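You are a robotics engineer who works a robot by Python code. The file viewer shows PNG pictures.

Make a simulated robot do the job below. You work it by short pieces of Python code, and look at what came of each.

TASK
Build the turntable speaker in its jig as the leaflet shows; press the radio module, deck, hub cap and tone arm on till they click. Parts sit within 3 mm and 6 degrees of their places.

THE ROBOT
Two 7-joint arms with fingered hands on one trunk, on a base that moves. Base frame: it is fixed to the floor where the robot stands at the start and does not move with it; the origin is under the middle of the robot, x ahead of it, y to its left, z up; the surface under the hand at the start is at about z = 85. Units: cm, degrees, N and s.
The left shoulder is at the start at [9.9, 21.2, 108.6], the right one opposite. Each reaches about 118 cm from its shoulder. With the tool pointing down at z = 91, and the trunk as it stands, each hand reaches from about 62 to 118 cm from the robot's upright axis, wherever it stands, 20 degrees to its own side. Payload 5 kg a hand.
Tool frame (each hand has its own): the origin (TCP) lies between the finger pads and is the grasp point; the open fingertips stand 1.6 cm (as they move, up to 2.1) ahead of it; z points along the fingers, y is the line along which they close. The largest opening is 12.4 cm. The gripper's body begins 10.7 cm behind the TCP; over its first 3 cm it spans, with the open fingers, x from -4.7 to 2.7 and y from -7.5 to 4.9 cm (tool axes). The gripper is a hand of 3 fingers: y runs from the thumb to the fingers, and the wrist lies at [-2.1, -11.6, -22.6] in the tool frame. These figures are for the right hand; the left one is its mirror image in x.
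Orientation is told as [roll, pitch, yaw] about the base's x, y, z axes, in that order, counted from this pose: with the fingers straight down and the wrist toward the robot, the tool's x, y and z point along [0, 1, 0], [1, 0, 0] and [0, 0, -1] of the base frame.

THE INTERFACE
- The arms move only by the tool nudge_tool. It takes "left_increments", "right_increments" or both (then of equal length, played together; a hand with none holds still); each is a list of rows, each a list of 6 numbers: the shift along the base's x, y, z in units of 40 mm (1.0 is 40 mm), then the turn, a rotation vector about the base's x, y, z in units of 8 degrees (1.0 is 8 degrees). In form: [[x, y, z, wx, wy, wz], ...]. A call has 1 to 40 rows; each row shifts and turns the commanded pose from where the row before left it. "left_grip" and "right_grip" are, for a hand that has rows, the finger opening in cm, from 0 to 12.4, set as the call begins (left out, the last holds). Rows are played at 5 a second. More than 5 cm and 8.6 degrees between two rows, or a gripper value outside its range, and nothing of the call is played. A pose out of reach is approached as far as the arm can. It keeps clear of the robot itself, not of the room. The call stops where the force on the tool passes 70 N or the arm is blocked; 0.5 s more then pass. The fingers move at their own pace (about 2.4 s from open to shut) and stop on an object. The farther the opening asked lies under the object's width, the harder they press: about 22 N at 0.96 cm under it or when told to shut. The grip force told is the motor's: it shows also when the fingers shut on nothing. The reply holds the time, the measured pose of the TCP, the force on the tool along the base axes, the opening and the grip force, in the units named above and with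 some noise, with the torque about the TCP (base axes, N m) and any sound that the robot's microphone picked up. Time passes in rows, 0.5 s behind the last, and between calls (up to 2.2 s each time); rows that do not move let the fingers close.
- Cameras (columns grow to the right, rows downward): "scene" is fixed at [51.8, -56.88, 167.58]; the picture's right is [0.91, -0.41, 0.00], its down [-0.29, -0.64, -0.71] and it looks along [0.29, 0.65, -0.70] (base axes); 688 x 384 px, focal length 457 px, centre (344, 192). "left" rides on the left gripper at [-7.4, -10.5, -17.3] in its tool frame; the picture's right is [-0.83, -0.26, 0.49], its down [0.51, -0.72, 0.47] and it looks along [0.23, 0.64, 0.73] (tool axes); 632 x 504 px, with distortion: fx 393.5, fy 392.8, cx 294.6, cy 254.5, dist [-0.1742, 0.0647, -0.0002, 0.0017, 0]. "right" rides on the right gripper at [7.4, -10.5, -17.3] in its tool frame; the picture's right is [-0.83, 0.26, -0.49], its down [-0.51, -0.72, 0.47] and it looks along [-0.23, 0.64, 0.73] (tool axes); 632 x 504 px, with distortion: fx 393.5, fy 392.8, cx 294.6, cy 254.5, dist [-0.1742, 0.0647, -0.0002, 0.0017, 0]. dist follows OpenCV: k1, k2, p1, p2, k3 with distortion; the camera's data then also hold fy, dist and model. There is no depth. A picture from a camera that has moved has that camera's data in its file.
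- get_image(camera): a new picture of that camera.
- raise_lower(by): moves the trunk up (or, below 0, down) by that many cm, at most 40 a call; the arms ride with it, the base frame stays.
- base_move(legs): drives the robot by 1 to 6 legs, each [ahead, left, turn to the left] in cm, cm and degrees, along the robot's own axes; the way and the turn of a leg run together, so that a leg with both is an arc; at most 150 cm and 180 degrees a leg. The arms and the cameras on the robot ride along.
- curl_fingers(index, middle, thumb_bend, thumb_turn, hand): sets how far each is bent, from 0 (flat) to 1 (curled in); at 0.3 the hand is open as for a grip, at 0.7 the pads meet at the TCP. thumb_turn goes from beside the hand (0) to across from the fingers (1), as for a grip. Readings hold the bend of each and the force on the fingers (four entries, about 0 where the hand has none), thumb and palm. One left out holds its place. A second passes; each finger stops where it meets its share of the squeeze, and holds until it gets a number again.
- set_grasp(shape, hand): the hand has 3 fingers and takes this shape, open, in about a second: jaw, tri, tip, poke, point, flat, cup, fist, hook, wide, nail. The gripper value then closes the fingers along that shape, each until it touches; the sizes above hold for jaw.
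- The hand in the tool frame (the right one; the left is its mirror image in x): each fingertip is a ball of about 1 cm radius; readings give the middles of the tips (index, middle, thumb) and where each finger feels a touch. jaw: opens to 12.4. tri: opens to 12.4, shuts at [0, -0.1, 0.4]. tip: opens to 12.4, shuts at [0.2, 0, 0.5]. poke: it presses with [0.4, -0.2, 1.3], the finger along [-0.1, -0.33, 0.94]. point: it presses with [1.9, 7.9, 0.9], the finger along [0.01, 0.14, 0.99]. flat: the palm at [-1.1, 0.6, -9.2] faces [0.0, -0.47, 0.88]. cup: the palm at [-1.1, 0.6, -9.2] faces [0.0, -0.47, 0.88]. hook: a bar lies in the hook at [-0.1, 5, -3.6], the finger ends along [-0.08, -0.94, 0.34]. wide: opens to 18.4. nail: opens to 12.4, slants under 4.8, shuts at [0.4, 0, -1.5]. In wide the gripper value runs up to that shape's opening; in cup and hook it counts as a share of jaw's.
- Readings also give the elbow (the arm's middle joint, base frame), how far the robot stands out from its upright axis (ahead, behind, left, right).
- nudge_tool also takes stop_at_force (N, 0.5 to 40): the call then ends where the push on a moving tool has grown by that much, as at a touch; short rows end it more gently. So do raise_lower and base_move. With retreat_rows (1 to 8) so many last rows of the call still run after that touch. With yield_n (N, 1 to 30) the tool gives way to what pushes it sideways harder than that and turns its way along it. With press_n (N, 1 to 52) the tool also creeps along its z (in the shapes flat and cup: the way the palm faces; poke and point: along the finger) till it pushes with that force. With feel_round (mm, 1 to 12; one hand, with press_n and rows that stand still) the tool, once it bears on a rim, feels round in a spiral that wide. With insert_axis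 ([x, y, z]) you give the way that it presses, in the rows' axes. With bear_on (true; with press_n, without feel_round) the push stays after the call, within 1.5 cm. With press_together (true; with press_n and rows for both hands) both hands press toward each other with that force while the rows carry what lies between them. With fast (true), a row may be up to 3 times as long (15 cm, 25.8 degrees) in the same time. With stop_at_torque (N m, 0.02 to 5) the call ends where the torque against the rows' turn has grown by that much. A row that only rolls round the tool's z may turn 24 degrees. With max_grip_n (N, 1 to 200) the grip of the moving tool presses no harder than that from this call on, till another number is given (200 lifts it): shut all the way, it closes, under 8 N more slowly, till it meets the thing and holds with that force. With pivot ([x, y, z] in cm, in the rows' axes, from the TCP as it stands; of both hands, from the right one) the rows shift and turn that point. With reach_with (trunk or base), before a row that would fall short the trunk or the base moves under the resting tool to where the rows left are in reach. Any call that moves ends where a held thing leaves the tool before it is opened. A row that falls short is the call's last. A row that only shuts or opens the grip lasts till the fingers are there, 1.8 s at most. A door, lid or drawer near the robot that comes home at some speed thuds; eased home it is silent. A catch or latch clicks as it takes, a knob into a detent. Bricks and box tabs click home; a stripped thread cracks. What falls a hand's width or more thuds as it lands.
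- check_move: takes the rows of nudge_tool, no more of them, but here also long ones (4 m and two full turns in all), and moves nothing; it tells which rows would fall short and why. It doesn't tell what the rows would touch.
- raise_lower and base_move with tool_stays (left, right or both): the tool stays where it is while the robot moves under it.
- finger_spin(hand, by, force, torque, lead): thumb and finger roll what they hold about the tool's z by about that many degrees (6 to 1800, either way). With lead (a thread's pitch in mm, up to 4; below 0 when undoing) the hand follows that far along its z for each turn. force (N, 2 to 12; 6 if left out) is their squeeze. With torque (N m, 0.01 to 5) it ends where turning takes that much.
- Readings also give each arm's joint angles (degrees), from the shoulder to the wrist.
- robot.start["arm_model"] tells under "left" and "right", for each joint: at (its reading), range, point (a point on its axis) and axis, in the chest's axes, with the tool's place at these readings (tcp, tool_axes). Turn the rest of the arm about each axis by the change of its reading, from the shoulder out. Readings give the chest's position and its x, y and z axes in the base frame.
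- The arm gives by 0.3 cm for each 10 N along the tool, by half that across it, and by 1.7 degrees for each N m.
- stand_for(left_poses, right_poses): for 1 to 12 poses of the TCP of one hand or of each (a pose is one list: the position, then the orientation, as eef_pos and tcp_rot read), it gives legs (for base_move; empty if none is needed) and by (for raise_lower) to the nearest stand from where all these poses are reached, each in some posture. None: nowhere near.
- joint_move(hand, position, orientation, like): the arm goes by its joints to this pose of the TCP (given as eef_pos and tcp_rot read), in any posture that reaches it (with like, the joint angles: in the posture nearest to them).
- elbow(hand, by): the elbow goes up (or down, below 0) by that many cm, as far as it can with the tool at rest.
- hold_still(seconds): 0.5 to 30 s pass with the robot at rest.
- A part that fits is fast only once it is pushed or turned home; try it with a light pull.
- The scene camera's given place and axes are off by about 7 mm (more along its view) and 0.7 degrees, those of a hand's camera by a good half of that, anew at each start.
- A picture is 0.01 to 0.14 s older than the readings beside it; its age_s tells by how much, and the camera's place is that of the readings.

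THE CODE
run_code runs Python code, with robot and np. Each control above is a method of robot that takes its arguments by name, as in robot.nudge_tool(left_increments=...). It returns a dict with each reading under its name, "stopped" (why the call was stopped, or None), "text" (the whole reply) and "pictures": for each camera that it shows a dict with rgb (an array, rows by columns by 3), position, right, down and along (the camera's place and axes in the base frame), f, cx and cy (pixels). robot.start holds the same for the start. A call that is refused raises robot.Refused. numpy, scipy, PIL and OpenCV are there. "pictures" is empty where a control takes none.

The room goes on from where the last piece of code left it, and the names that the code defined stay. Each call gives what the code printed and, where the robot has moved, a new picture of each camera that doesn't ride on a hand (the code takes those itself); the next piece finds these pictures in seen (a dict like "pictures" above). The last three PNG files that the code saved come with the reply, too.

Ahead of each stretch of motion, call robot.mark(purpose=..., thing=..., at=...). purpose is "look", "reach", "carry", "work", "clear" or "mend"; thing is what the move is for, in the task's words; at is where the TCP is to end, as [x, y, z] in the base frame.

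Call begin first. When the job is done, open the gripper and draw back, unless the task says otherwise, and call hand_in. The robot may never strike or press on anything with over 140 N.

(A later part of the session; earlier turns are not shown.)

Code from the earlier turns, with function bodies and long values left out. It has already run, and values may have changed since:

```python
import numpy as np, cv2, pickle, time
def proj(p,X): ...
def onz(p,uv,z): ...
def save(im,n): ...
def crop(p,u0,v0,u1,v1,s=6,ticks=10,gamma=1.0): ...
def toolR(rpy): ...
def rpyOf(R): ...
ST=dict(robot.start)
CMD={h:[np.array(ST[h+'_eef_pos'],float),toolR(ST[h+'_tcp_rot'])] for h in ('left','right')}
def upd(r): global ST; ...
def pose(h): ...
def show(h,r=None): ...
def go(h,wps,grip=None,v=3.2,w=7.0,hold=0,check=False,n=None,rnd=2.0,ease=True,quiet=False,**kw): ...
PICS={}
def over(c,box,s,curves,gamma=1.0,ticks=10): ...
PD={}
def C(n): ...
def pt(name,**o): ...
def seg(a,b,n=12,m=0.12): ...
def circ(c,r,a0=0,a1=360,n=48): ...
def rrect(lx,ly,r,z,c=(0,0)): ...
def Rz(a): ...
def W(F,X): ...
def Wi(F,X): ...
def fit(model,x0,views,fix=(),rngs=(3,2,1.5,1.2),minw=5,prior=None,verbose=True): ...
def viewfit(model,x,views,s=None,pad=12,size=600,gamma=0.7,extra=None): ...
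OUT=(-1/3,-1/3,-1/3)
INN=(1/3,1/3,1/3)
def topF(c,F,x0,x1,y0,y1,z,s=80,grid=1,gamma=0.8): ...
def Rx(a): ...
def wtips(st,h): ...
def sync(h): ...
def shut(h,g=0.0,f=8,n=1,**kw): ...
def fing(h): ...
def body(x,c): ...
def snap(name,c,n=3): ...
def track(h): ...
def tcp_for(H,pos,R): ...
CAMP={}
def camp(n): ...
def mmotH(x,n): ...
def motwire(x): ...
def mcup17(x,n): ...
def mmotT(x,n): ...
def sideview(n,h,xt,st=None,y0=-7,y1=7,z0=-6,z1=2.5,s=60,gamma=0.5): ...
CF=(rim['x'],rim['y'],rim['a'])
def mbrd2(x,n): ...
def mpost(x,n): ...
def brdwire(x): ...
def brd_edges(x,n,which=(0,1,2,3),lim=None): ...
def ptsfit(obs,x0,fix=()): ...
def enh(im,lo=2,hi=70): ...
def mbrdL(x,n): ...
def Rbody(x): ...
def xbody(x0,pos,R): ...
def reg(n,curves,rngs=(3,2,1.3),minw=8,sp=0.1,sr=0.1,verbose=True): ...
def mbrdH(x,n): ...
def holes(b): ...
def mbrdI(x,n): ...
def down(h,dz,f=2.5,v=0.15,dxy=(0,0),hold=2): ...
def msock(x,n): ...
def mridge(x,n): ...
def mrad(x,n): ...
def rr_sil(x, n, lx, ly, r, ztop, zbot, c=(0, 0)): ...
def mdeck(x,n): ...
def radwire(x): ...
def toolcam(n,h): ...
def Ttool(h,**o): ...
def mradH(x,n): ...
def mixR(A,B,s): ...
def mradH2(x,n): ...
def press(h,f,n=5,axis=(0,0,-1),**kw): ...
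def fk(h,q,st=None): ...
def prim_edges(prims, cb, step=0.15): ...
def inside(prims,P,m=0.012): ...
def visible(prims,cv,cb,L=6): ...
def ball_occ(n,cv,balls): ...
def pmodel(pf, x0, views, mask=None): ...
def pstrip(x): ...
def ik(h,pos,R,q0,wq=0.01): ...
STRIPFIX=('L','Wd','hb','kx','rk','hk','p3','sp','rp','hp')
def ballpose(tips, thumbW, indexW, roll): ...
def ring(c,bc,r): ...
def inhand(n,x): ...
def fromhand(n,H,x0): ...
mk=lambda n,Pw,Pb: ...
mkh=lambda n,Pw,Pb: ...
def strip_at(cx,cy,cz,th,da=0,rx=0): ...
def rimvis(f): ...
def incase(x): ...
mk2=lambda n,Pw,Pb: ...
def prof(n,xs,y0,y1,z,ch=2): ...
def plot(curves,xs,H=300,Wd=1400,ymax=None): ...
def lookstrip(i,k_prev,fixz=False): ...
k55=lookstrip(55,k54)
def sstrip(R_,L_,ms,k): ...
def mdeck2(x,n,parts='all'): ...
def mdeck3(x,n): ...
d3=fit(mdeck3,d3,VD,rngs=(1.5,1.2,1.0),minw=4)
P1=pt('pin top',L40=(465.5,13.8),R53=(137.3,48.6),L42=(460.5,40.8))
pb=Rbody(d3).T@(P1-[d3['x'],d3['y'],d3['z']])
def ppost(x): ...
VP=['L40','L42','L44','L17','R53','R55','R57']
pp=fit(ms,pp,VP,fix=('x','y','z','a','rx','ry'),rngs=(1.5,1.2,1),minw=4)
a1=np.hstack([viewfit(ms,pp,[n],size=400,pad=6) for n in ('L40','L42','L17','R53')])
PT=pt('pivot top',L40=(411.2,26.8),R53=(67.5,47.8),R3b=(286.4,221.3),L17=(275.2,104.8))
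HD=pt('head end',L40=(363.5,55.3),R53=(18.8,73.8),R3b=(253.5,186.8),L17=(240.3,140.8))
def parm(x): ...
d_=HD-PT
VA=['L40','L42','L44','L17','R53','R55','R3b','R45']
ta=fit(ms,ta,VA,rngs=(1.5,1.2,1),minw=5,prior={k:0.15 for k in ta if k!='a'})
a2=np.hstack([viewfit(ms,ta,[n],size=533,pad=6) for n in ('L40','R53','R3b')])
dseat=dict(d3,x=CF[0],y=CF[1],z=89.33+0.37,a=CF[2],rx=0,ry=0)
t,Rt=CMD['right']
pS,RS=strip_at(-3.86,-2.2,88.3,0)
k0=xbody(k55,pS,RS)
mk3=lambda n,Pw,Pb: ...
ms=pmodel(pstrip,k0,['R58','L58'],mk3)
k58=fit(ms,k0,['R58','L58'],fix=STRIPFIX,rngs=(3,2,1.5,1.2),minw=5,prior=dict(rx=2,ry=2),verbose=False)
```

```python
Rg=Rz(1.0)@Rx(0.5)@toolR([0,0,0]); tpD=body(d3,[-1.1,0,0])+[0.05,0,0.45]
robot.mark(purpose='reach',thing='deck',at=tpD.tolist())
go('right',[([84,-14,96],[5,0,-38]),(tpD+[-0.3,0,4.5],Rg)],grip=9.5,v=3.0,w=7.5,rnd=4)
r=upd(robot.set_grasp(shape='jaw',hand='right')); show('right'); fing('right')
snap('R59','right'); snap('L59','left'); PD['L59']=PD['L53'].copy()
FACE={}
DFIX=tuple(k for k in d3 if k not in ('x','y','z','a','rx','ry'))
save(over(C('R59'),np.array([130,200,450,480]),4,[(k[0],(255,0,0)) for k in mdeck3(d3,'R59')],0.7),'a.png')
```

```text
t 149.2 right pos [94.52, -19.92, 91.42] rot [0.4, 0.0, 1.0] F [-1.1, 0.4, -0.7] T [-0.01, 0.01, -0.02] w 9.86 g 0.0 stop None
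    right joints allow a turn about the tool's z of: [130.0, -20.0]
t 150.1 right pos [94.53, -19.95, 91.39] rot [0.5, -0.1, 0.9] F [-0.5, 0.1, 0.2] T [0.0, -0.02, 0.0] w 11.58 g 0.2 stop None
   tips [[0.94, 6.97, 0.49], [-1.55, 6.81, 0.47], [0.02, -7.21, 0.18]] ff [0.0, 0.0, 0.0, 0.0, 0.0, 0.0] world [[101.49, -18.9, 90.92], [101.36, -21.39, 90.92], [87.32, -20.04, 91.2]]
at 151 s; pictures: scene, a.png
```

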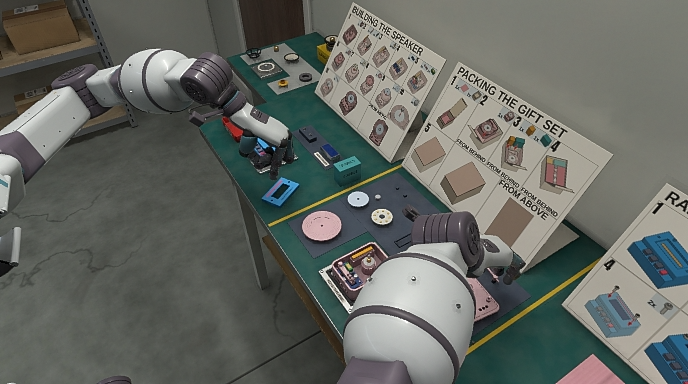

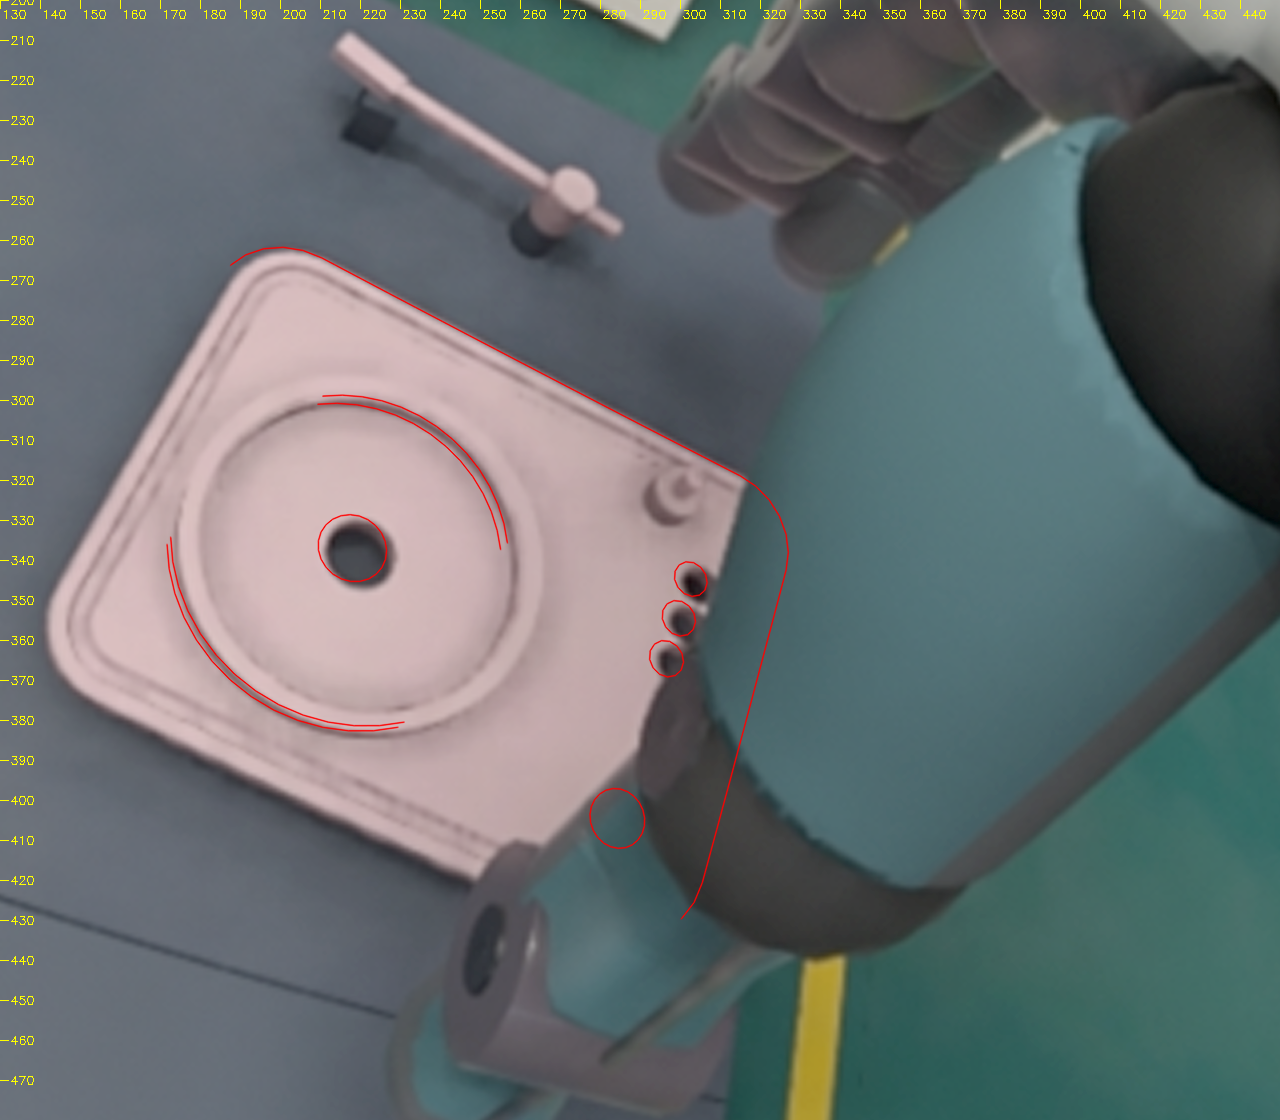

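```python
def runs(m,k=3):
    idx=np.where(m)[0]; return [g for g in np.split(idx,np.where(np.diff(idx)>1)[0]+1) if len(g)>=k]
def pinkat(n,Pw):
    uv=proj(C(n),Pw); im=PICS[n]['rgbf']; ok=(uv[:,0]>3)&(uv[:,1]>3)&(uv[:,0]<im.shape[1]-4)&(uv[:,1]<im.shape[0]-4)
    v=cv2.remap(cv2.GaussianBlur(im.astype(np.float32),(0,0),1),uv[:,0].astype(np.float32)[None],uv[:,1].astype(np.float32)[None],cv2.INTER_LINEAR)[0]
    return ok&(v[:,0]>115)&(v[:,0]>v[:,1]+10)
def deckmodel(x0,views,outline=True,holes=True,polo=OUT):
    items={}
    P_=rrect(x0['lx'],x0['ly'],x0['r'],0); t=np.gradient(P_,axis=0); nn=np.c_[t[:,1],-t[:,0],0*t[:,0]]; nn/=np.linalg.norm(nn,axis=1,keepdims=True)
    for n in views:
        cb=Rbody(x0).T@(C(n)['position']-[x0['x'],x0['y'],x0['z']]); d=cb-P_; d/=np.linalg.norm(d,axis=1,keepdims=True); f=np.sum(d*nn,1)
        L=[]
        if outline:
            ok=pinkat(n,body(x0,P_-nn*0.22))&pinkat(n,body(x0,P_-nn*0.9))
            for g in runs(ok&(f<0.12)): L.append((P_[g]-[0,0,0.02],polo))
            for g in runs(ok&(f>0.35)): L.append((P_[g]-[0,0,0.02],OUT))
        if holes:
            for cx,cy,r,k in [(x0['cx'],x0['cy'],x0['rh'],24),(x0['kx'],x0['ky'],x0['rk'],24)]+[(x0['kx'],x0['py']+i*x0['sp'],x0['rp'],14) for i in range(3)]:
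                ok=pinkat(n,body(x0,circ((cx,cy,0),r+0.25,n=k))); cv=circ((cx,cy,0),r,n=k)
                for g in runs(ok): L.append((cv[g],INN))
        a=np.degrees(np.arctan2(cb[1]-x0['cy'],cb[0]-x0['cx']))
        items[n]=L
    return lambda x,n:[(body(x,c),p) for c,p in items[n]]
md=deckmodel(d3,['R59']); d59=fit(md,d3,['R59'],fix=DFIX+('rx','ry'),rngs=(3,2,1.3),minw=5,prior=dict(z=0.15))
d=pose('right')[0]-CMD['right'][0]; print(d)
tpD=body(d59,[-1.1,0,0])+[0.06,0,0.45]; print(tpD)
go('right',[(tpD-d+[-0.05,0,2.2],Rg),(tpD-d+[0,0,0.55],Rg)],grip=9.3,v=0.55,rnd=0.5,hold=2); fing('right'); track('right')
snap('R60','right')
md=deckmodel(d59,['R60']); d60=fit(md,d59,['R60'],fix=DFIX+('rx','ry'),rngs=(3,2,1.3),minw=5,prior=dict(z=0.15))
wt=wtips(ST,'right'); c=C('R60')
print('balls in deck frame',(wt-[d60['x'],d60['y'],d60['z']])@Rbody(d60))
save(over(c,np.array([130,190,420,460]),4.5,[(k[0],(255,0,0)) for k in md(d60,'R60')]+[(ring(c,wt[0],0.93),(0,255,255)),(ring(c,wt[1],0.93),(0,255,255)),(ring(c,wt[2],1.1),(0,255,255))],0.7),'a.png')
```

```text
{'x': 94.897, 'y': -19.109, 'a': 90.914, 'z': 86.272, 'rx': -0.649, 'ry': 4.444, 'lx': 11.166, 'ly': 8.553, 'r': 1.342, 'cx': 1.653, 'cy': 0.328, 'rh': 0.561, 'kx': -3.902, 'ky': 2.531, 'rk': 0.471, 'th': 0.366, 'py': -1.908, 'sp': 0.782, 'rp': 0.315, 'ri': 2.516, 'ro': 2.929, 'hr': 0.326, 'zb': 0.018} med 0.18 94
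[-0.12  0.06  0.03]
[ 94.97 -20.21  86.81]
t 155.4 right pos [95.05, -20.17, 87.42] rot [0.5, -0.1, 0.9] F [-0.6, 0.6, 0.5] T [0.0, 0.02, 0.02] w 9.25 g 0.0 stop None
    right joints allow a turn about the tool's z of: [130.0, -20.0]
   tips [[0.76, 5.58, 0.44], [-1.6, 5.71, 0.51], [-0.04, -5.75, 0.31]] ff [0.0, 0.1, 0.0, 0.0, 0.1, 0.1] world [[100.62, -19.32, 87.0], [100.79, -21.68, 86.91], [89.3, -20.3, 87.1]]
   meas-cmd [-0.04  0.1   0.09] mean [-0.01  0.04  0.12] rot err [ 0.  -0.1 -0.1]
{'x': 94.851, 'y': -19.124, 'a': 90.938, 'z': 86.327, 'rx': -0.649, 'ry': 4.444, 'lx': 11.166, 'ly': 8.553, 'r': 1.342, 'cx': 1.653, 'cy': 0.328, 'rh': 0.561, 'kx': -3.902, 'ky': 2.531, 'rk': 0.471, 'th': 0.366, 'py': -1.908, 'sp': 0.782, 'rp': 0.315, 'ri': 2.516, 'ro': 2.929, 'hr': 0.326, 'zb': 0.018} med 0.11 66
balls in deck frame [[-0.34 -5.77  0.58]
 [-2.68 -5.9   0.31]
 [-1.14  5.56  0.75]]
at 155 s; pictures: scene, a.png
```

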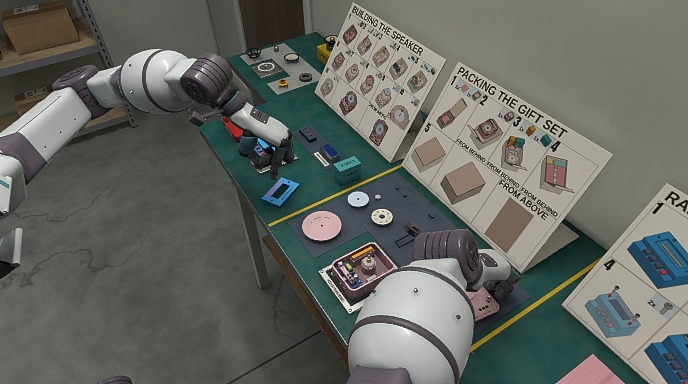

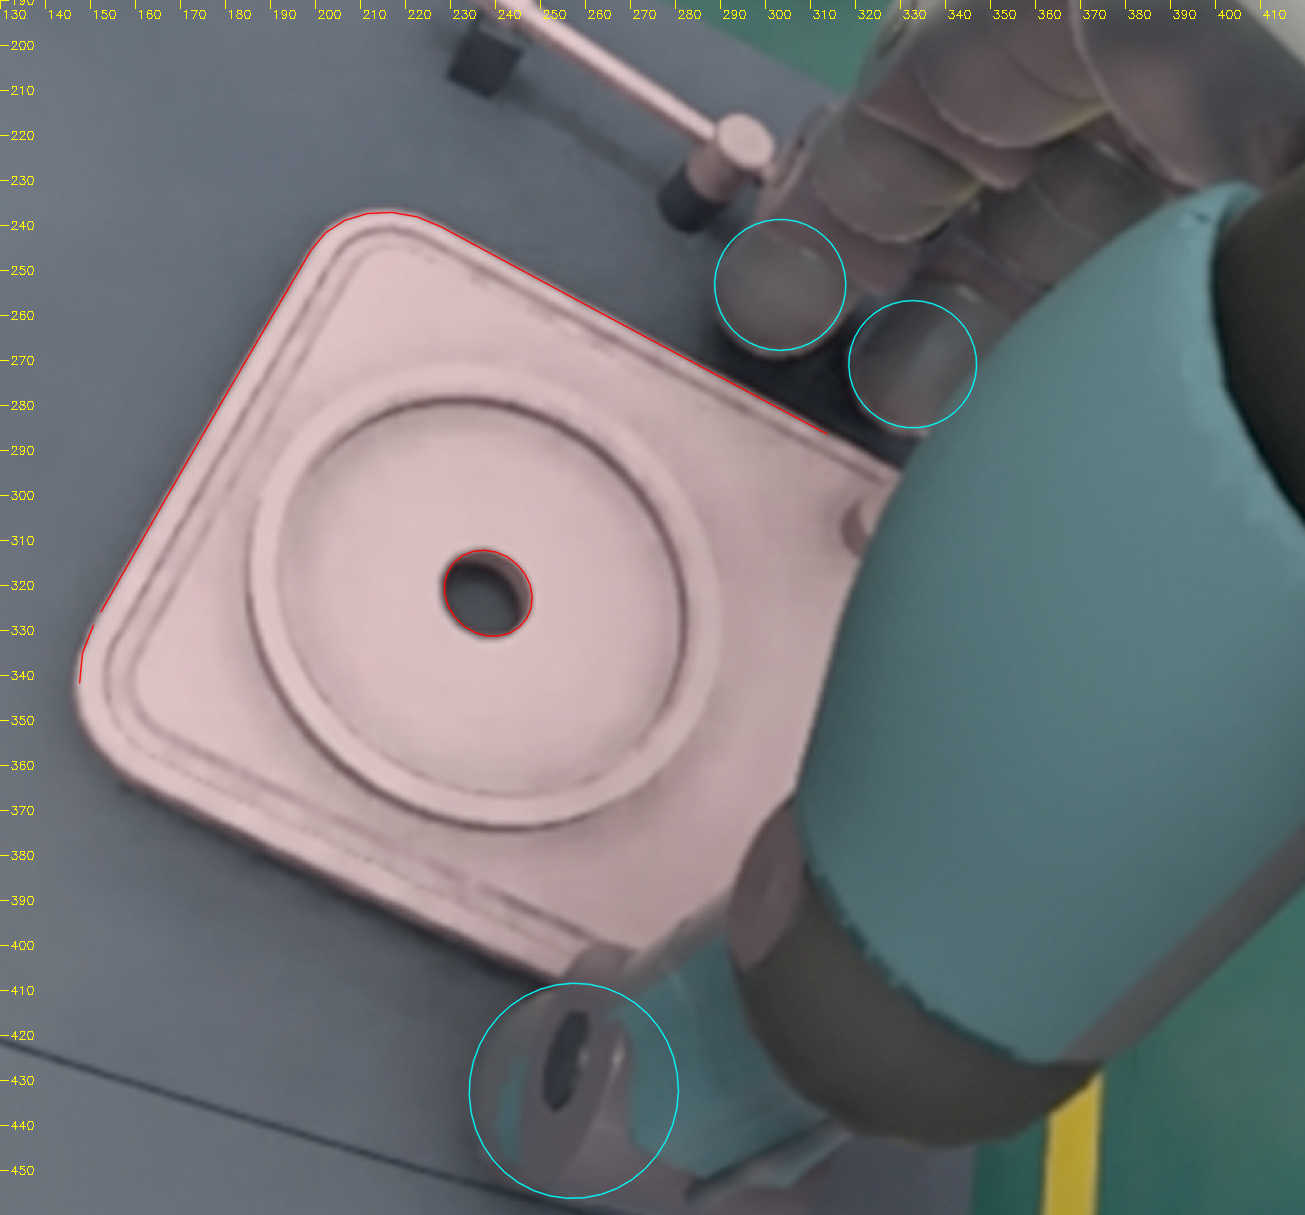

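```python
down('right',0.68,f=2.5,v=0.2,dxy=(-0.17,0),hold=1); fing('right')
shut('right',7.0,9); print(ST.get('right_touch'))
snap('R61','right')
md=deckmodel(d60,['R61']); d61=fit(md,d60,['R61'],fix=DFIX+('rx','ry'),rngs=(3,2,1.3),minw=5,prior=dict(z=0.1))
wt=wtips(ST,'right'); c=C('R61')
print('balls in deck frame',(wt-[d61['x'],d61['y'],d61['z']])@Rbody(d61))
save(over(c,np.array([130,190,420,460]),4.5,[(k[0],(255,0,0)) for k in md(d61,'R61')]+[(ring(c,wt[0],0.93),(0,255,255)),(ring(c,wt[1],0.93),(0,255,255)),(ring(c,wt[2],1.1),(0,255,255))],0.7),'a.png')
```

```text
t 156.8 right pos [94.96, -20.2, 86.81] rot [0.4, -0.3, 1.0] F [0.2, 0.3, 2.1] T [0.0, -0.11, 0.0] w 9.25 g 0.1 stop None
    right joints allow a turn about the tool's z of: [130.0, -20.0]
   went down 0.52 by cmd; 0.61 by readings
   tips [[0.76, 5.58, 0.44], [-1.6, 5.71, 0.51], [-0.04, -5.75, 0.31]] ff [0.1, 2.0, 0.0, 0.1, 0.0, 0.0] world [[100.53, -19.34, 86.4], [100.7, -21.7, 86.32], [89.21, -20.34, 86.47]]
t 158.0 right pos [94.94, -20.21, 86.8] rot [0.4, -0.3, 1.0] F [0.3, -0.1, 1.8] T [-0.02, -0.15, 0.0] w 7.96 g 8.8 stop None
    right joints allow a turn about the tool's z of: [130.0, -20.0]
   tips [[0.76, 5.06, 0.41], [-1.63, 5.15, 0.38], [-0.01, -5.08, 0.32]] ff [5.3, 5.0, 0.0, 0.1, 8.1, 0.1] world [[99.99, -19.36, 86.42], [100.12, -21.75, 86.44], [89.86, -20.31, 86.45]]
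[[0.82, 4.23, 0.48], [-1.48, 4.59, 0.98], [0.0, -4.2, 0.27]]
{'x': 94.977, 'y': -19.135, 'a': 91.345, 'z': 86.198, 'rx': -0.649, 'ry': 4.444, 'lx': 11.166, 'ly': 8.553, 'r': 1.342, 'cx': 1.653, 'cy': 0.328, 'rh': 0.561, 'kx': -3.902, 'ky': 2.531, 'rk': 0.471, 'th': 0.366, 'py': -1.908, 'sp': 0.782, 'rp': 0.315, 'ri': 2.516, 'ro': 2.929, 'hr': 0.326, 'zb': 0.018} med 0.07 59
balls in deck frame [[-0.35 -5.01  0.14]
 [-2.74 -5.08 -0.03]
 [-1.07  5.14  0.23]]
at 158 s; pictures: scene, a.png
```

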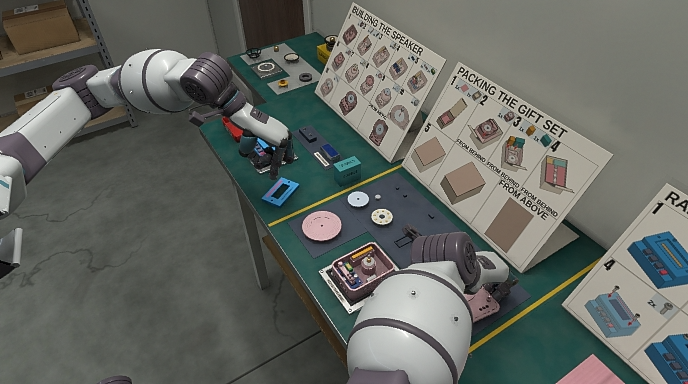

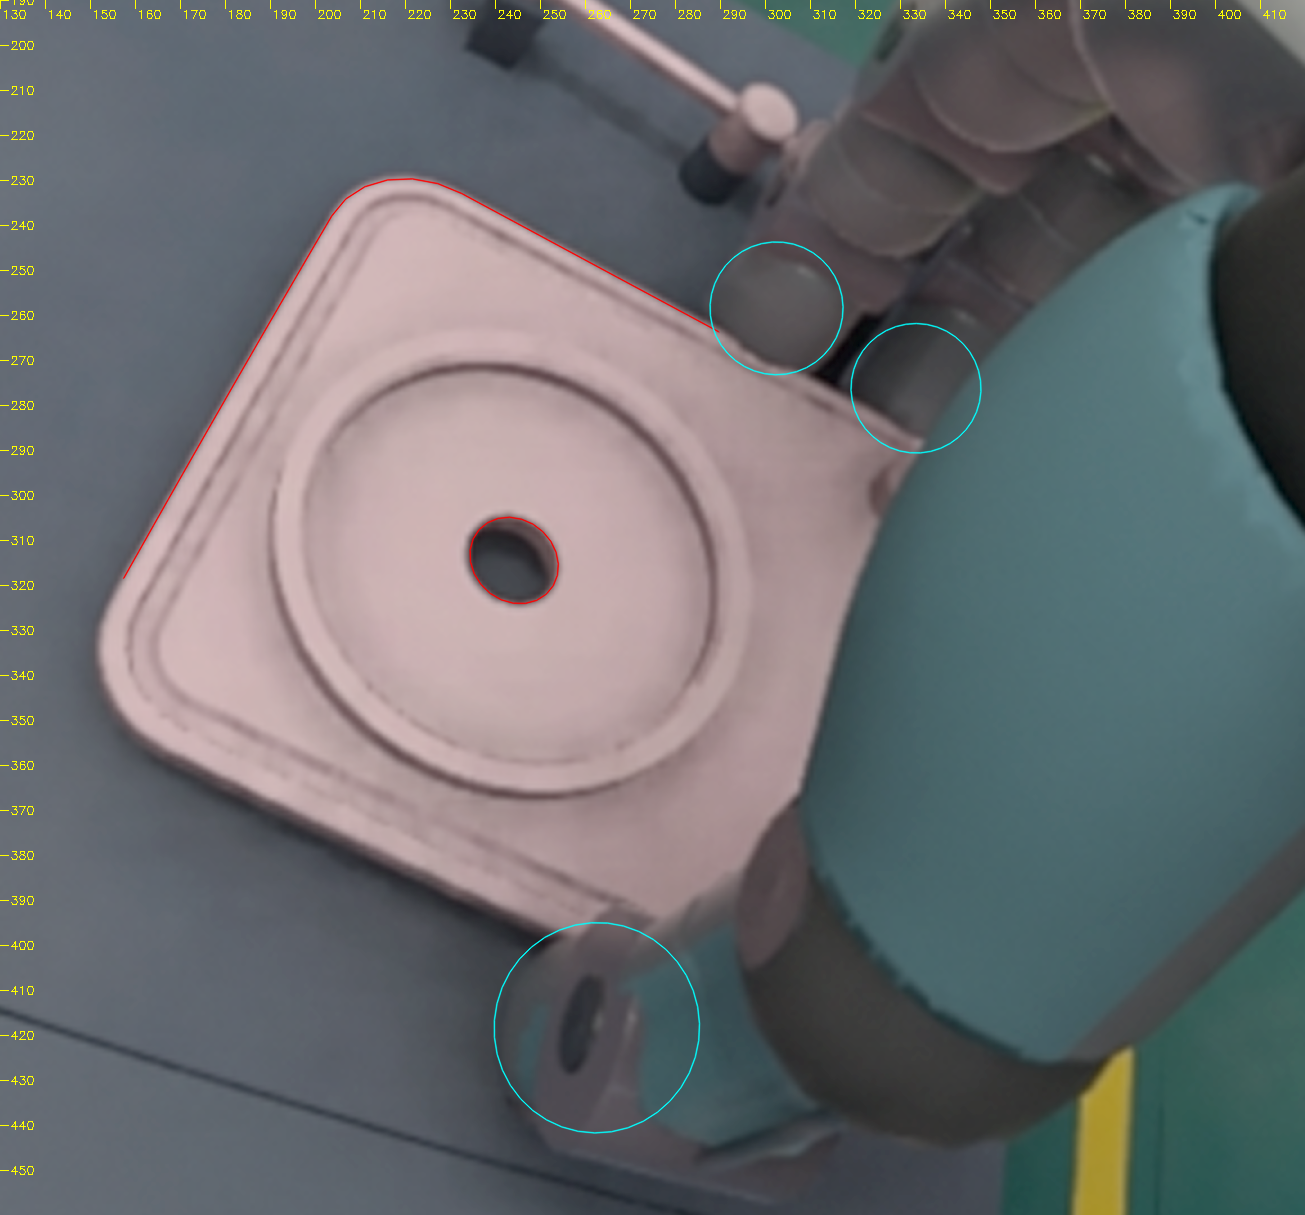

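```python
d61=fit(md,dict(d61,z=86.29),['R61'],fix=DFIX+('rx','ry','z'),rngs=(2,1.3),minw=5)
Hd=inhand('R61',d61)
robot.mark(purpose='carry',thing='deck',at=[76.9,-5.5,90.3])
go('right',[(CMD['right'][0]+[-0.2,0,3.5],None)],v=1.0,hold=1); fing('right'); print(ST.get('right_touch'))
snap('R62','right'); snap('L62','left'); snap('S62','scene'); PD['L62']=PD['L53'].copy()
d0=fromhand('R62',Hd,d61); md=deckmodel(d0,['R62']); d62=fit(md,d0,['R62'],fix=DFIX+('z',),rngs=(3,2,1.3),minw=5,prior=dict(rx=1,ry=1)); print({k:round(float(d0[k]),2) for k in ('x','y','z','a','rx','ry')})
save(over(C('R62'),np.array([130,190,420,460]),4,[(k[0],(255,0,0)) for k in md(d0,'R62')],0.7),'a.png')
save(crop(PICS['L62'],300,0,460,70,8,10,0.7),'b.png')
```

```text
{'x': 94.91, 'y': -19.132, 'a': 91.324, 'z': 86.29, 'rx': -0.649, 'ry': 4.444, 'lx': 11.166, 'ly': 8.553, 'r': 1.342, 'cx': 1.653, 'cy': 0.328, 'rh': 0.561, 'kx': -3.902, 'ky': 2.531, 'rk': 0.471, 'th': 0.366, 'py': -1.908, 'sp': 0.782, 'rp': 0.315, 'ri': 2.516, 'ro': 2.929, 'hr': 0.326, 'zb': 0.018} med 0.14 58
t 159.7 right pos [94.62, -20.08, 90.16] rot [0.5, 0.0, 1.0] F [1.1, 0.5, -0.2] T [-0.01, 0.02, -0.01] w 7.95 g 9.5 stop None
    right joints allow a turn about the tool's z of: [130.0, -20.0]
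   tips [[0.92, 5.02, 0.49], [-1.6, 5.07, 0.53], [-0.01, -5.08, 0.32]] ff [5.7, 3.4, 0.0, 0.0, 8.9, 0.0] world [[99.62, -19.07, 89.68], [99.72, -21.59, 89.62], [89.54, -20.18, 89.84]]
[[0.85, 4.35, 0.51], [-1.63, 4.35, 0.53], [0.04, -4.26, 0.3]]
{'x': 94.661, 'y': -19.055, 'a': 91.196, 'z': 89.742, 'rx': -0.511, 'ry': 4.596, 'lx': 11.166, 'ly': 8.553, 'r': 1.342, 'cx': 1.653, 'cy': 0.328, 'rh': 0.561, 'kx': -3.902, 'ky': 2.531, 'rk': 0.471, 'th': 0.366, 'py': -1.908, 'sp': 0.782, 'rp': 0.315, 'ri': 2.516, 'ro': 2.929, 'hr': 0.326, 'zb': 0.018} med 0.09 60
{'x': 94.67, 'y': -19.09, 'z': 89.74, 'a': 91.32, 'rx': -0.35, 'ry': 4.34}
at 160 s; pictures: scene, a.png, b.png
```

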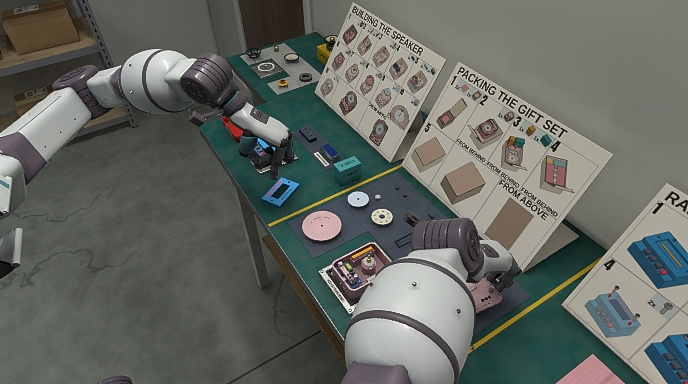

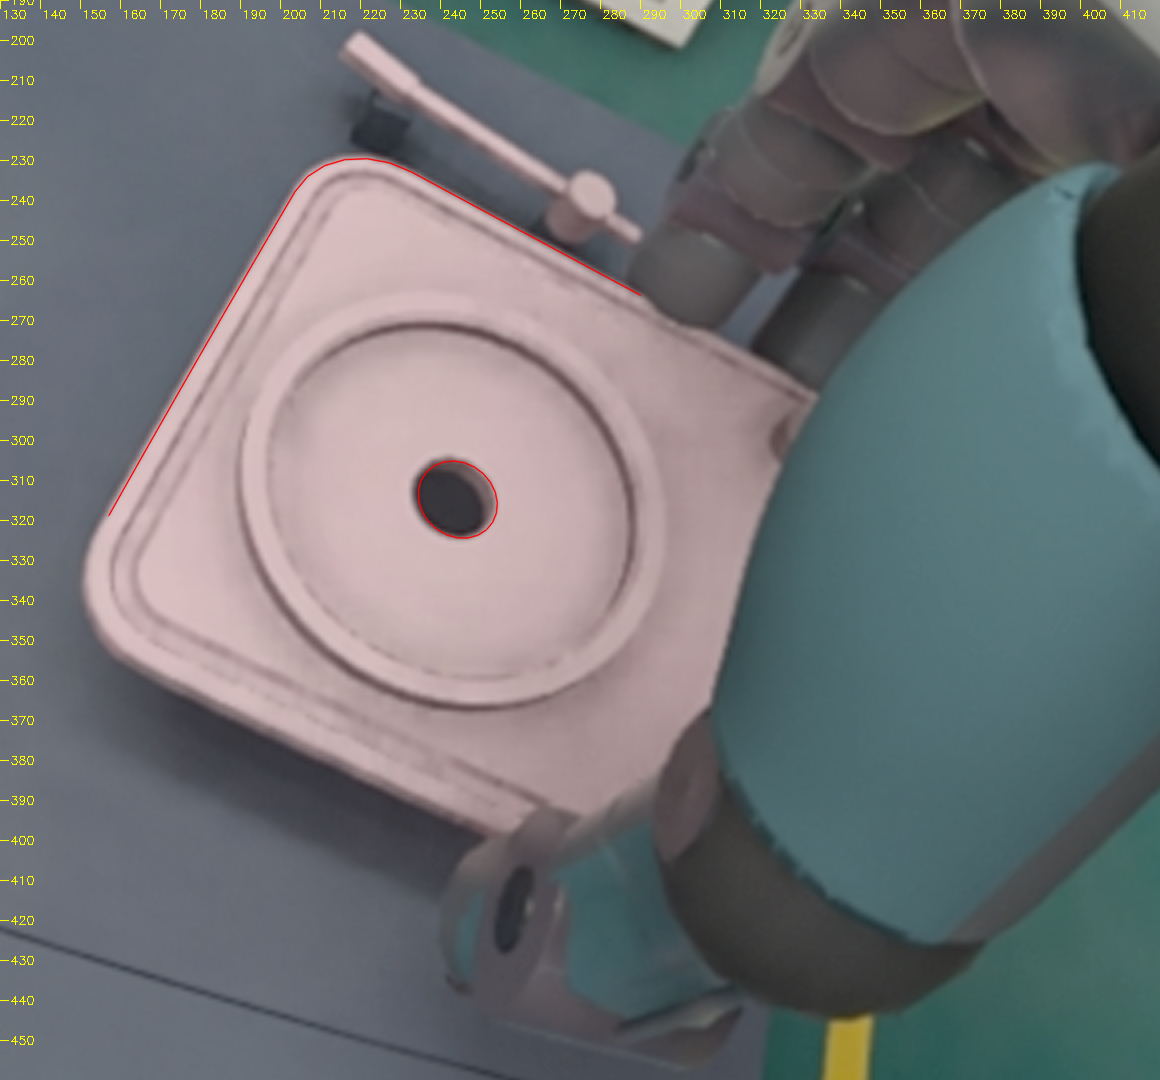

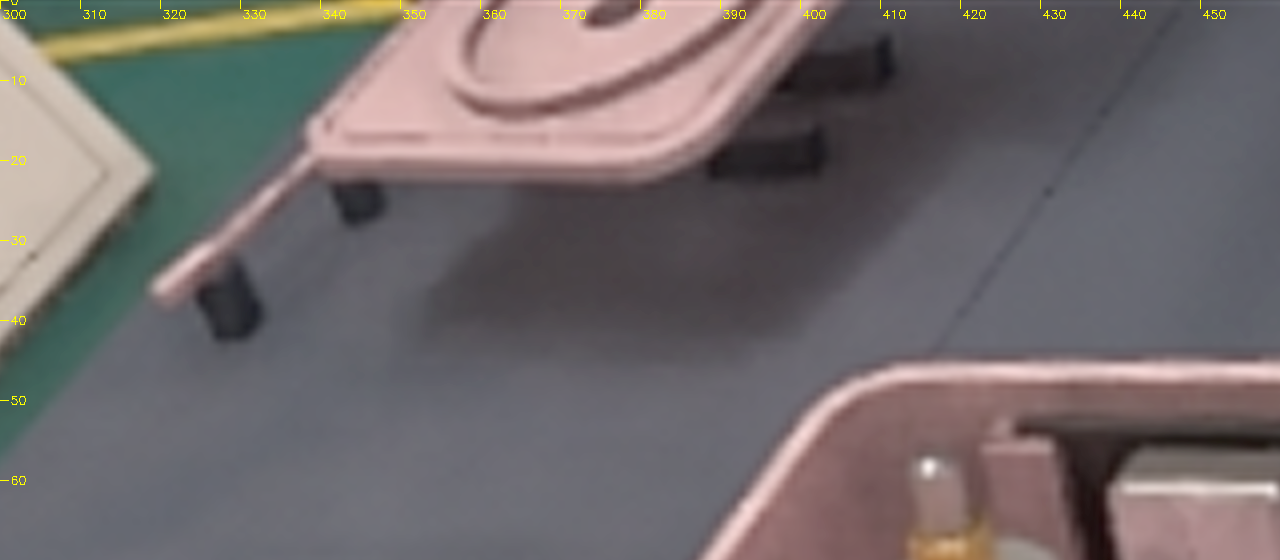

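```python
Hd=inhand('R62',d62)
Rs=Rz(CF[2])
tP,RP=tcp_for(Hd,[CF[0],CF[1],92.25],Rs); print(tP,rpyOf(RP))
dR=np.array([0.08,0.1,0.0])
R0_=CMD['right'][1]
wps=[([92.5,-18.8,94.3],mixR(R0_,RP,0.1)),(tP+[0.8,-0.6,1.9],mixR(R0_,RP,0.97)),(tP-dR+[0,0,0.9],RP),(tP-dR,RP)]
go('right',wps,v=2.2,w=5.5,rnd=1.5,hold=3); fing('right'); track('right'); print(ST.get('right_touch'),ST['right_joint angles'])
snap('R63','right'); snap('L63','left'); snap('S63','scene'); PD['L63']=PD['L53'].copy()
save(cv2.resize(PICS['R63']['rgb'],None,fx=2,fy=2,interpolation=cv2.INTER_CUBIC),'a.png')
save(crop(PICS['L63'],350,0,550,160,6,10,0.7),'b.png')
```

```text
[76.8  -5.54 92.58] [  5.09   0.52 -81.59]
t 164.2 right pos [76.65, -5.53, 92.59] rot [4.7, 0.3, -81.4] F [-0.4, 0.2, -0.1] T [-0.02, -0.02, 0.0] w 7.94 g 9.0 stop None
    right joints allow a turn about the tool's z of: [220.0, -130.0]
   tips [[0.92, 5.02, 0.49], [-1.6, 5.07, 0.53], [-0.01, -5.08, 0.32]] ff [5.6, 3.4, 0.0, 0.1, 9.0, 0.1] world [[78.35, -10.35, 92.15], [75.87, -10.77, 91.9], [75.91, -0.5, 92.3]]
   meas-cmd [-0.07  0.11  0.01] mean [-0.02  0.05  0.1 ] rot err [-0.28  0.36  0.19]
[[0.89, 4.28, 0.51], [-1.55, 4.36, 0.54], [-0.03, -4.34, 0.23]] [149.3, 19.4, -111.8, 96.2, -90.3, 105.6, -27.2]
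at 164 s; pictures: scene, a.png, b.png
```

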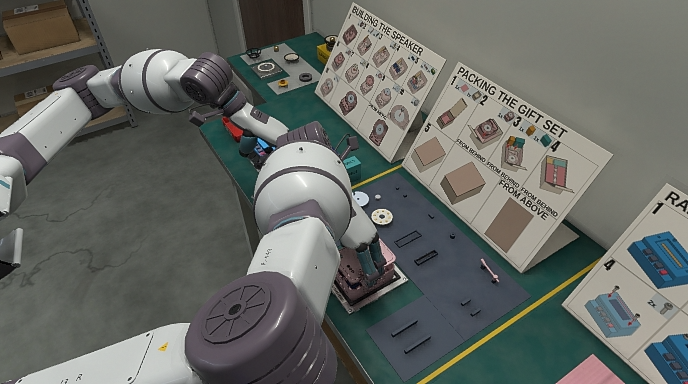

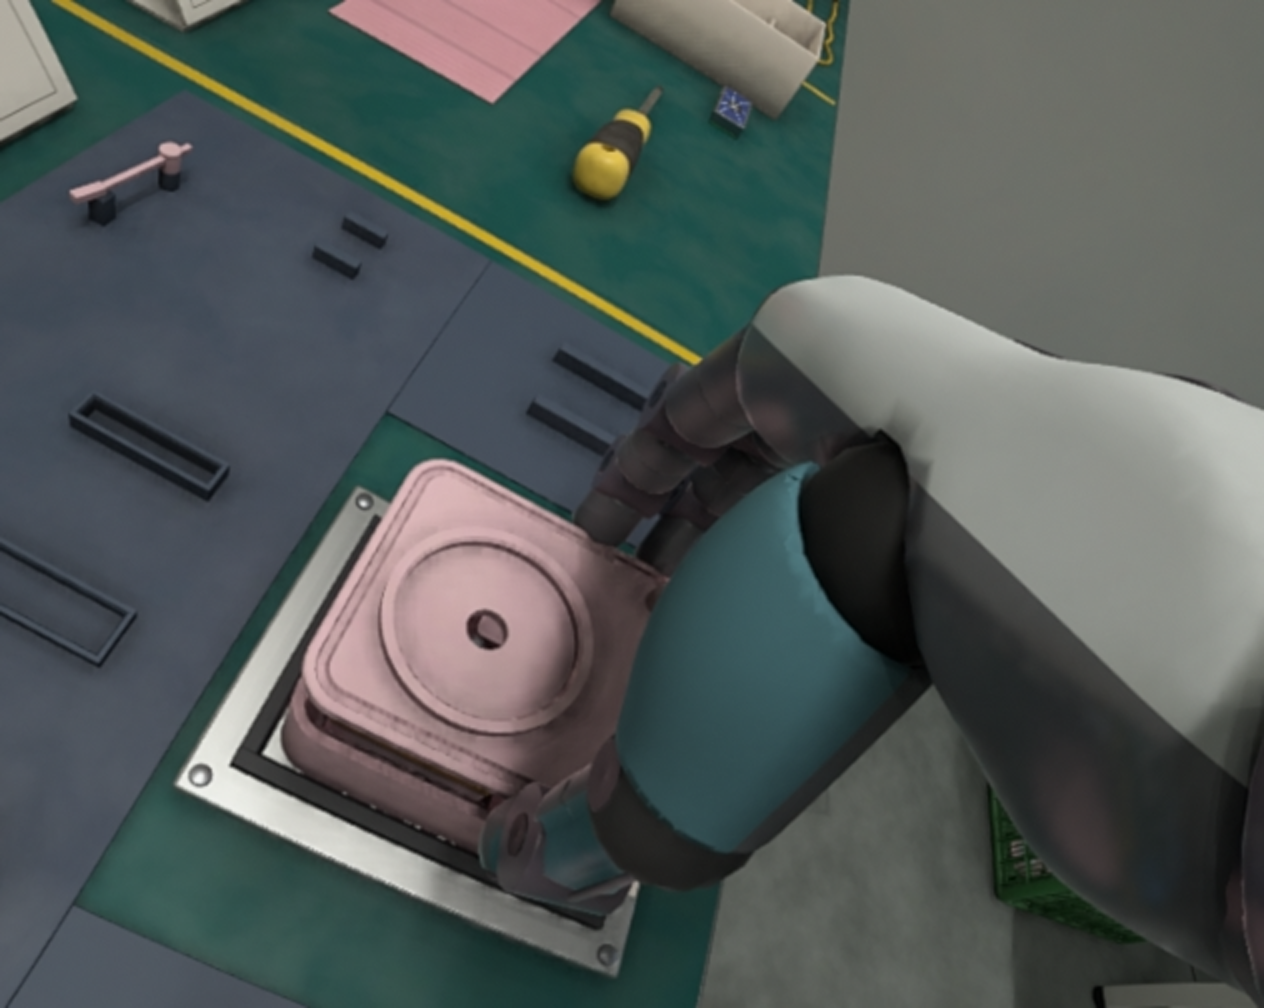

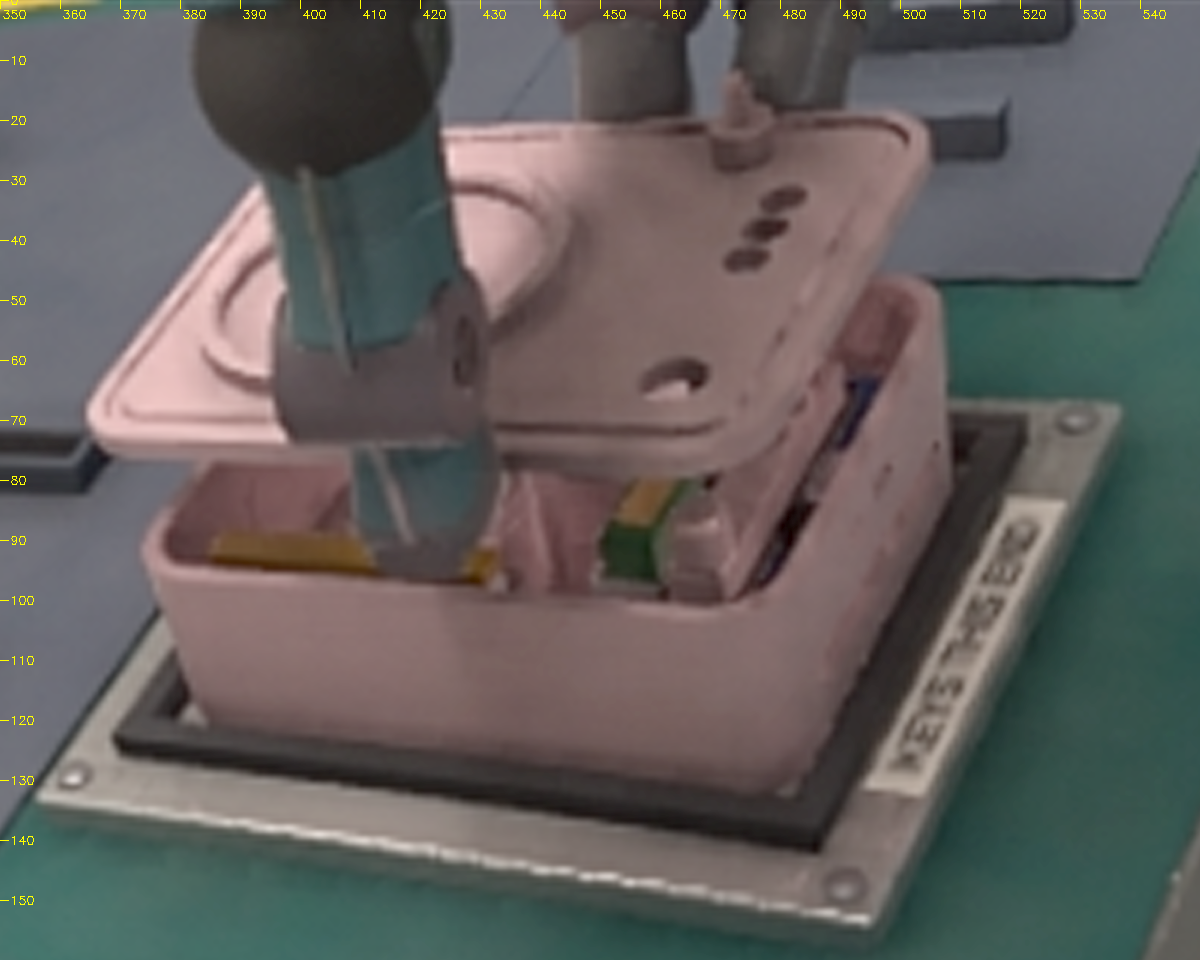

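```python
S1=pt('back-left screw',R53=(77.5,352),L45=(362.3,130),R42=(0,0)) if False else None
sc={}
sc['BL']=dict(R53=(77.5,352),L45=(362.3,129.8))
sc['FL']=dict(R53=(284,443),L45=(491,148),L42=(0,0))
def guess(n,uv,z=85.6): return onz(C(n),np.array([uv],float),z)
G={'BL':guess('R53',(77.5,352)),'FL':guess('R53',(284,443)),'BR':guess('R53',(164,215.5)),'FR':guess('L45',(531.5,70.5))}
for k,v in G.items(): print(k,Wi(CF,v))
def mjig(x,n):
    o=[]
    for sx,sy in VISJ[n][0]:
        o.append((W(CF,circ((x['cx']+sx*x['sx'],x['cy']+sy*x['sy'],x['zs']),x['rs'],n=16)),INN))
    for i,t0,t1 in VISJ[n][1]:
        P_=[(x['px'],-x['py']),(x['px'],x['py']),(-x['px'],x['py']),(-x['px'],-x['py'])]
        a,b=np.r_[P_[i],x['zp']]+[x['cx'],x['cy'],0],np.r_[P_[(i+1)%4],x['zp']]+[x['cx'],x['cy'],0]
        o.append((W(CF,seg(a+(b-a)*t0,a+(b-a)*t1,16,0)),OUT))
    for i,t0,t1 in VISJ[n][2]:
        P_=[(x['bx'],-x['by']),(x['bx'],x['by']),(-x['bx'],x['by']),(-x['bx'],-x['by'])]
        cb=Wi(CF,camp(n)); nn=[(1,0),(0,1),(-1,0),(0,-1)][i]; face=(np.dot(cb[:2]-P_[i],nn)>0); z=x['zp'] if face else x['zb']
        a,b=np.r_[P_[i],z]+[x['cx'],x['cy'],0],np.r_[P_[(i+1)%4],z]+[x['cx'],x['cy'],0]
        o.append((W(CF,seg(a+(b-a)*t0,a+(b-a)*t1,16,0)),INN))
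    return o
ims=[]
for n in ('R53','R63'):
    ims.append(topF(C(n),CF,-9,9,-7.5,7.5,85.6,s=55,grid=1,gamma=0.8))
save(np.hstack(ims),'a.png')
```

```text
BL [ 6.95  5.57 85.6 ]
FL [-6.93  5.56 85.6 ]
BR [ 6.95 -5.7  85.6 ]
FR [-7.04 -5.77 85.6 ]
at 164 s; pictures: a.png
```

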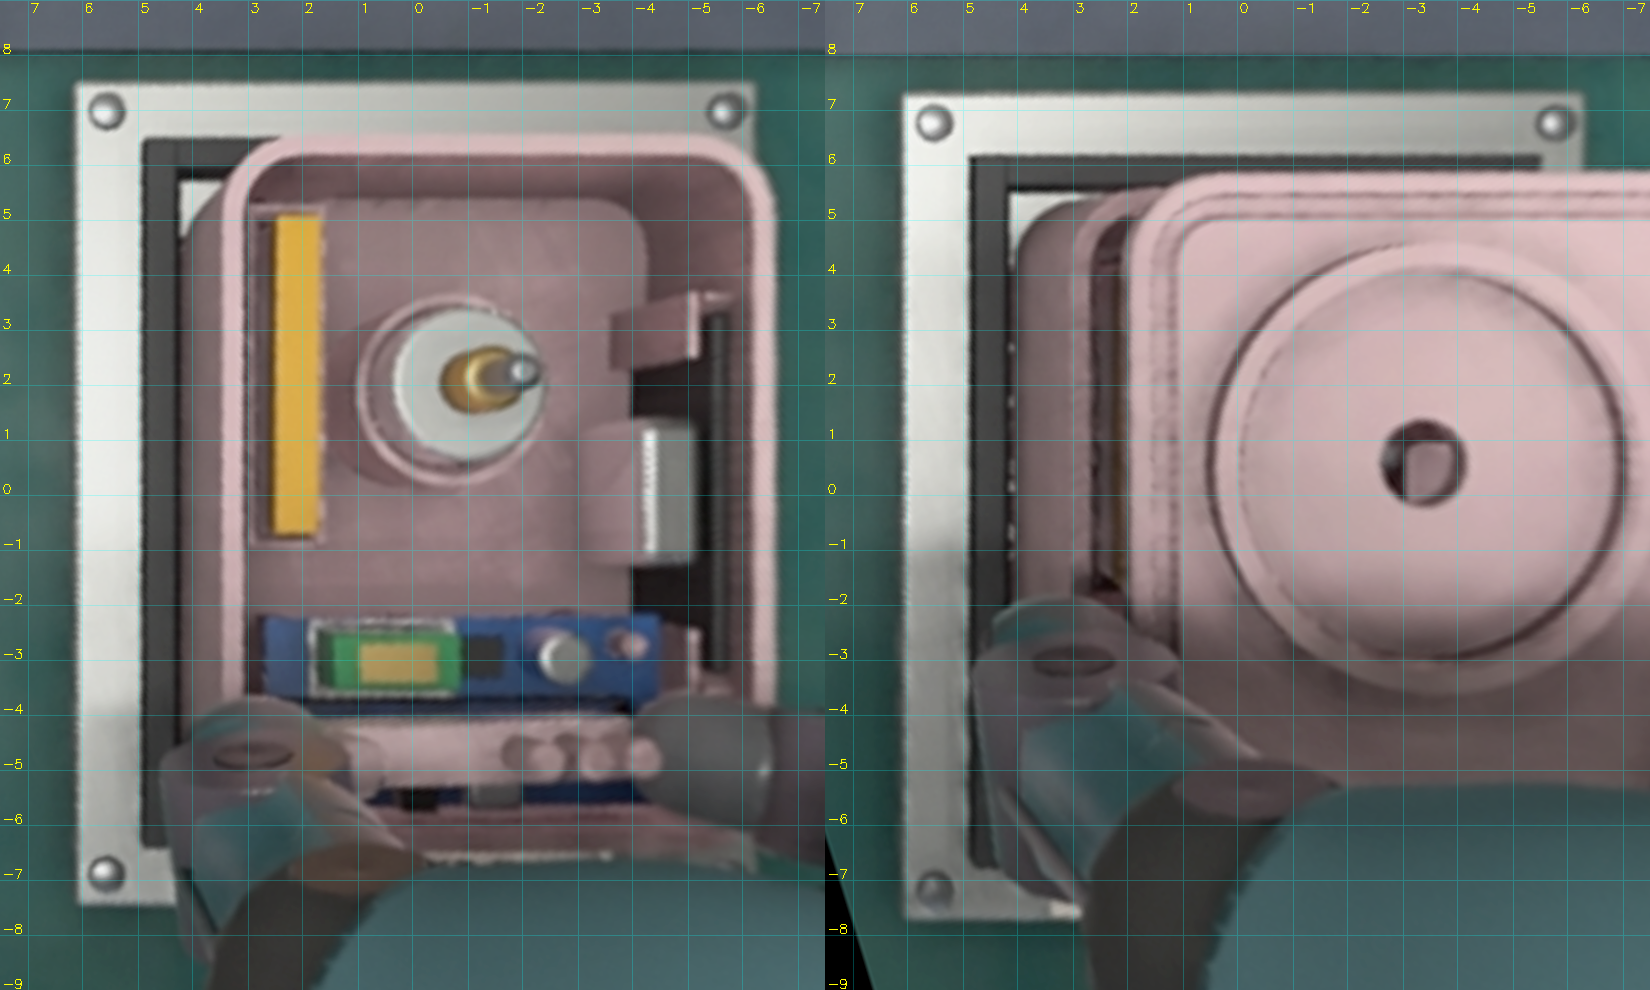

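```python
RV=([(1,1),(-1,1),(1,-1)],[(0,0.03,0.97),(1,0.03,0.97),(2,0.02,0.1)],[(1,0.05,0.7)])
VISJ={'R53':RV,'R55':RV,'R57':RV,'R58':RV,
      'L45':([(1,1),(-1,1),(-1,-1)],[(1,0.03,0.97),(2,0.03,0.97)],[(1,0.05,0.95),(2,0.05,0.95)]),
      'L42':([(1,-1),(-1,1),(-1,-1)],[(2,0.03,0.97),(3,0.03,0.97)],[(2,0.05,0.95),(3,0.05,0.95)]),
      'R42':([(1,-1),(-1,1),(-1,-1)],[(2,0.03,0.97),(3,0.03,0.97)],[(2,0.05,0.95),(3,0.05,0.95)])}
jg=dict(cx=0,cy=0,sx=6.94,sy=5.62,zs=85.55,rs=0.33,px=7.46,py=6.15,zp=85.5,bx=6.3,by=4.98,zb=86.0)
jg=fit(mjig,jg,list(VISJ),fix=('zb',),rngs=(2.5,1.5,1.2),minw=5)
save(np.hstack([viewfit(mjig,jg,[n],size=620) for n in ('R53','L45','L42')]),'a.png')
def regjig(n,verbose=True):
    VISJ[n]=([(1,1),(-1,1),(1,-1)],[(0,0.03,0.97),(1,0.03,0.97),(2,0.02,0.12)],[(1,0.05,0.6)]) if n[0]=='R' else VISJ['L45']
    return reg(n,mjig(jg,n),rngs=(3.5,2,1.3),minw=5,verbose=verbose)
PD['R63']=np.array([0.2,0,0,0,0,0.]); regjig('R63'); regjig('L63')
for n in ('R53','R58'):
    old=PD[n].copy(); print(old); regjig(n); PD[n]=old; CAMP.pop(n,None)
```

```text
{'cx': 0.033, 'cy': -0.01, 'sx': 6.905, 'sy': 5.607, 'zs': 85.725, 'rs': 0.351, 'px': 7.437, 'py': 6.164, 'zp': 85.704, 'bx': 6.284, 'by': 4.996, 'zb': 86.0} med 0.19 774
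reg R63 [ 0.18  0.08 -0.09 -0.02 -0.07 -0.04] n 111 med 0.13 tool-cmd [ 0.15  0.12 -0.08]
reg L63 [ 0.03  0.05  0.02 -0.01 -0.01  0.05] n 94 med 0.48 tool-cmd [-0.03 -0.02 -0.52]
[ 0.13  0.02 -0.04  0.01 -0.01  0.01]
reg R53 [ 0.12  0.05 -0.02 -0.01 -0.03 -0.02] n 112 med 0.26 tool-cmd [0.06 0.06 0.04]
[ 0.16  0.05 -0.05  0.03 -0.03 -0.08]
reg R58 [ 0.17  0.04 -0.03 -0.01 -0.04 -0.02] n 112 med 0.14 tool-cmd [ 0.08  0.11 -0.01]
at 164 s; pictures: a.png
```

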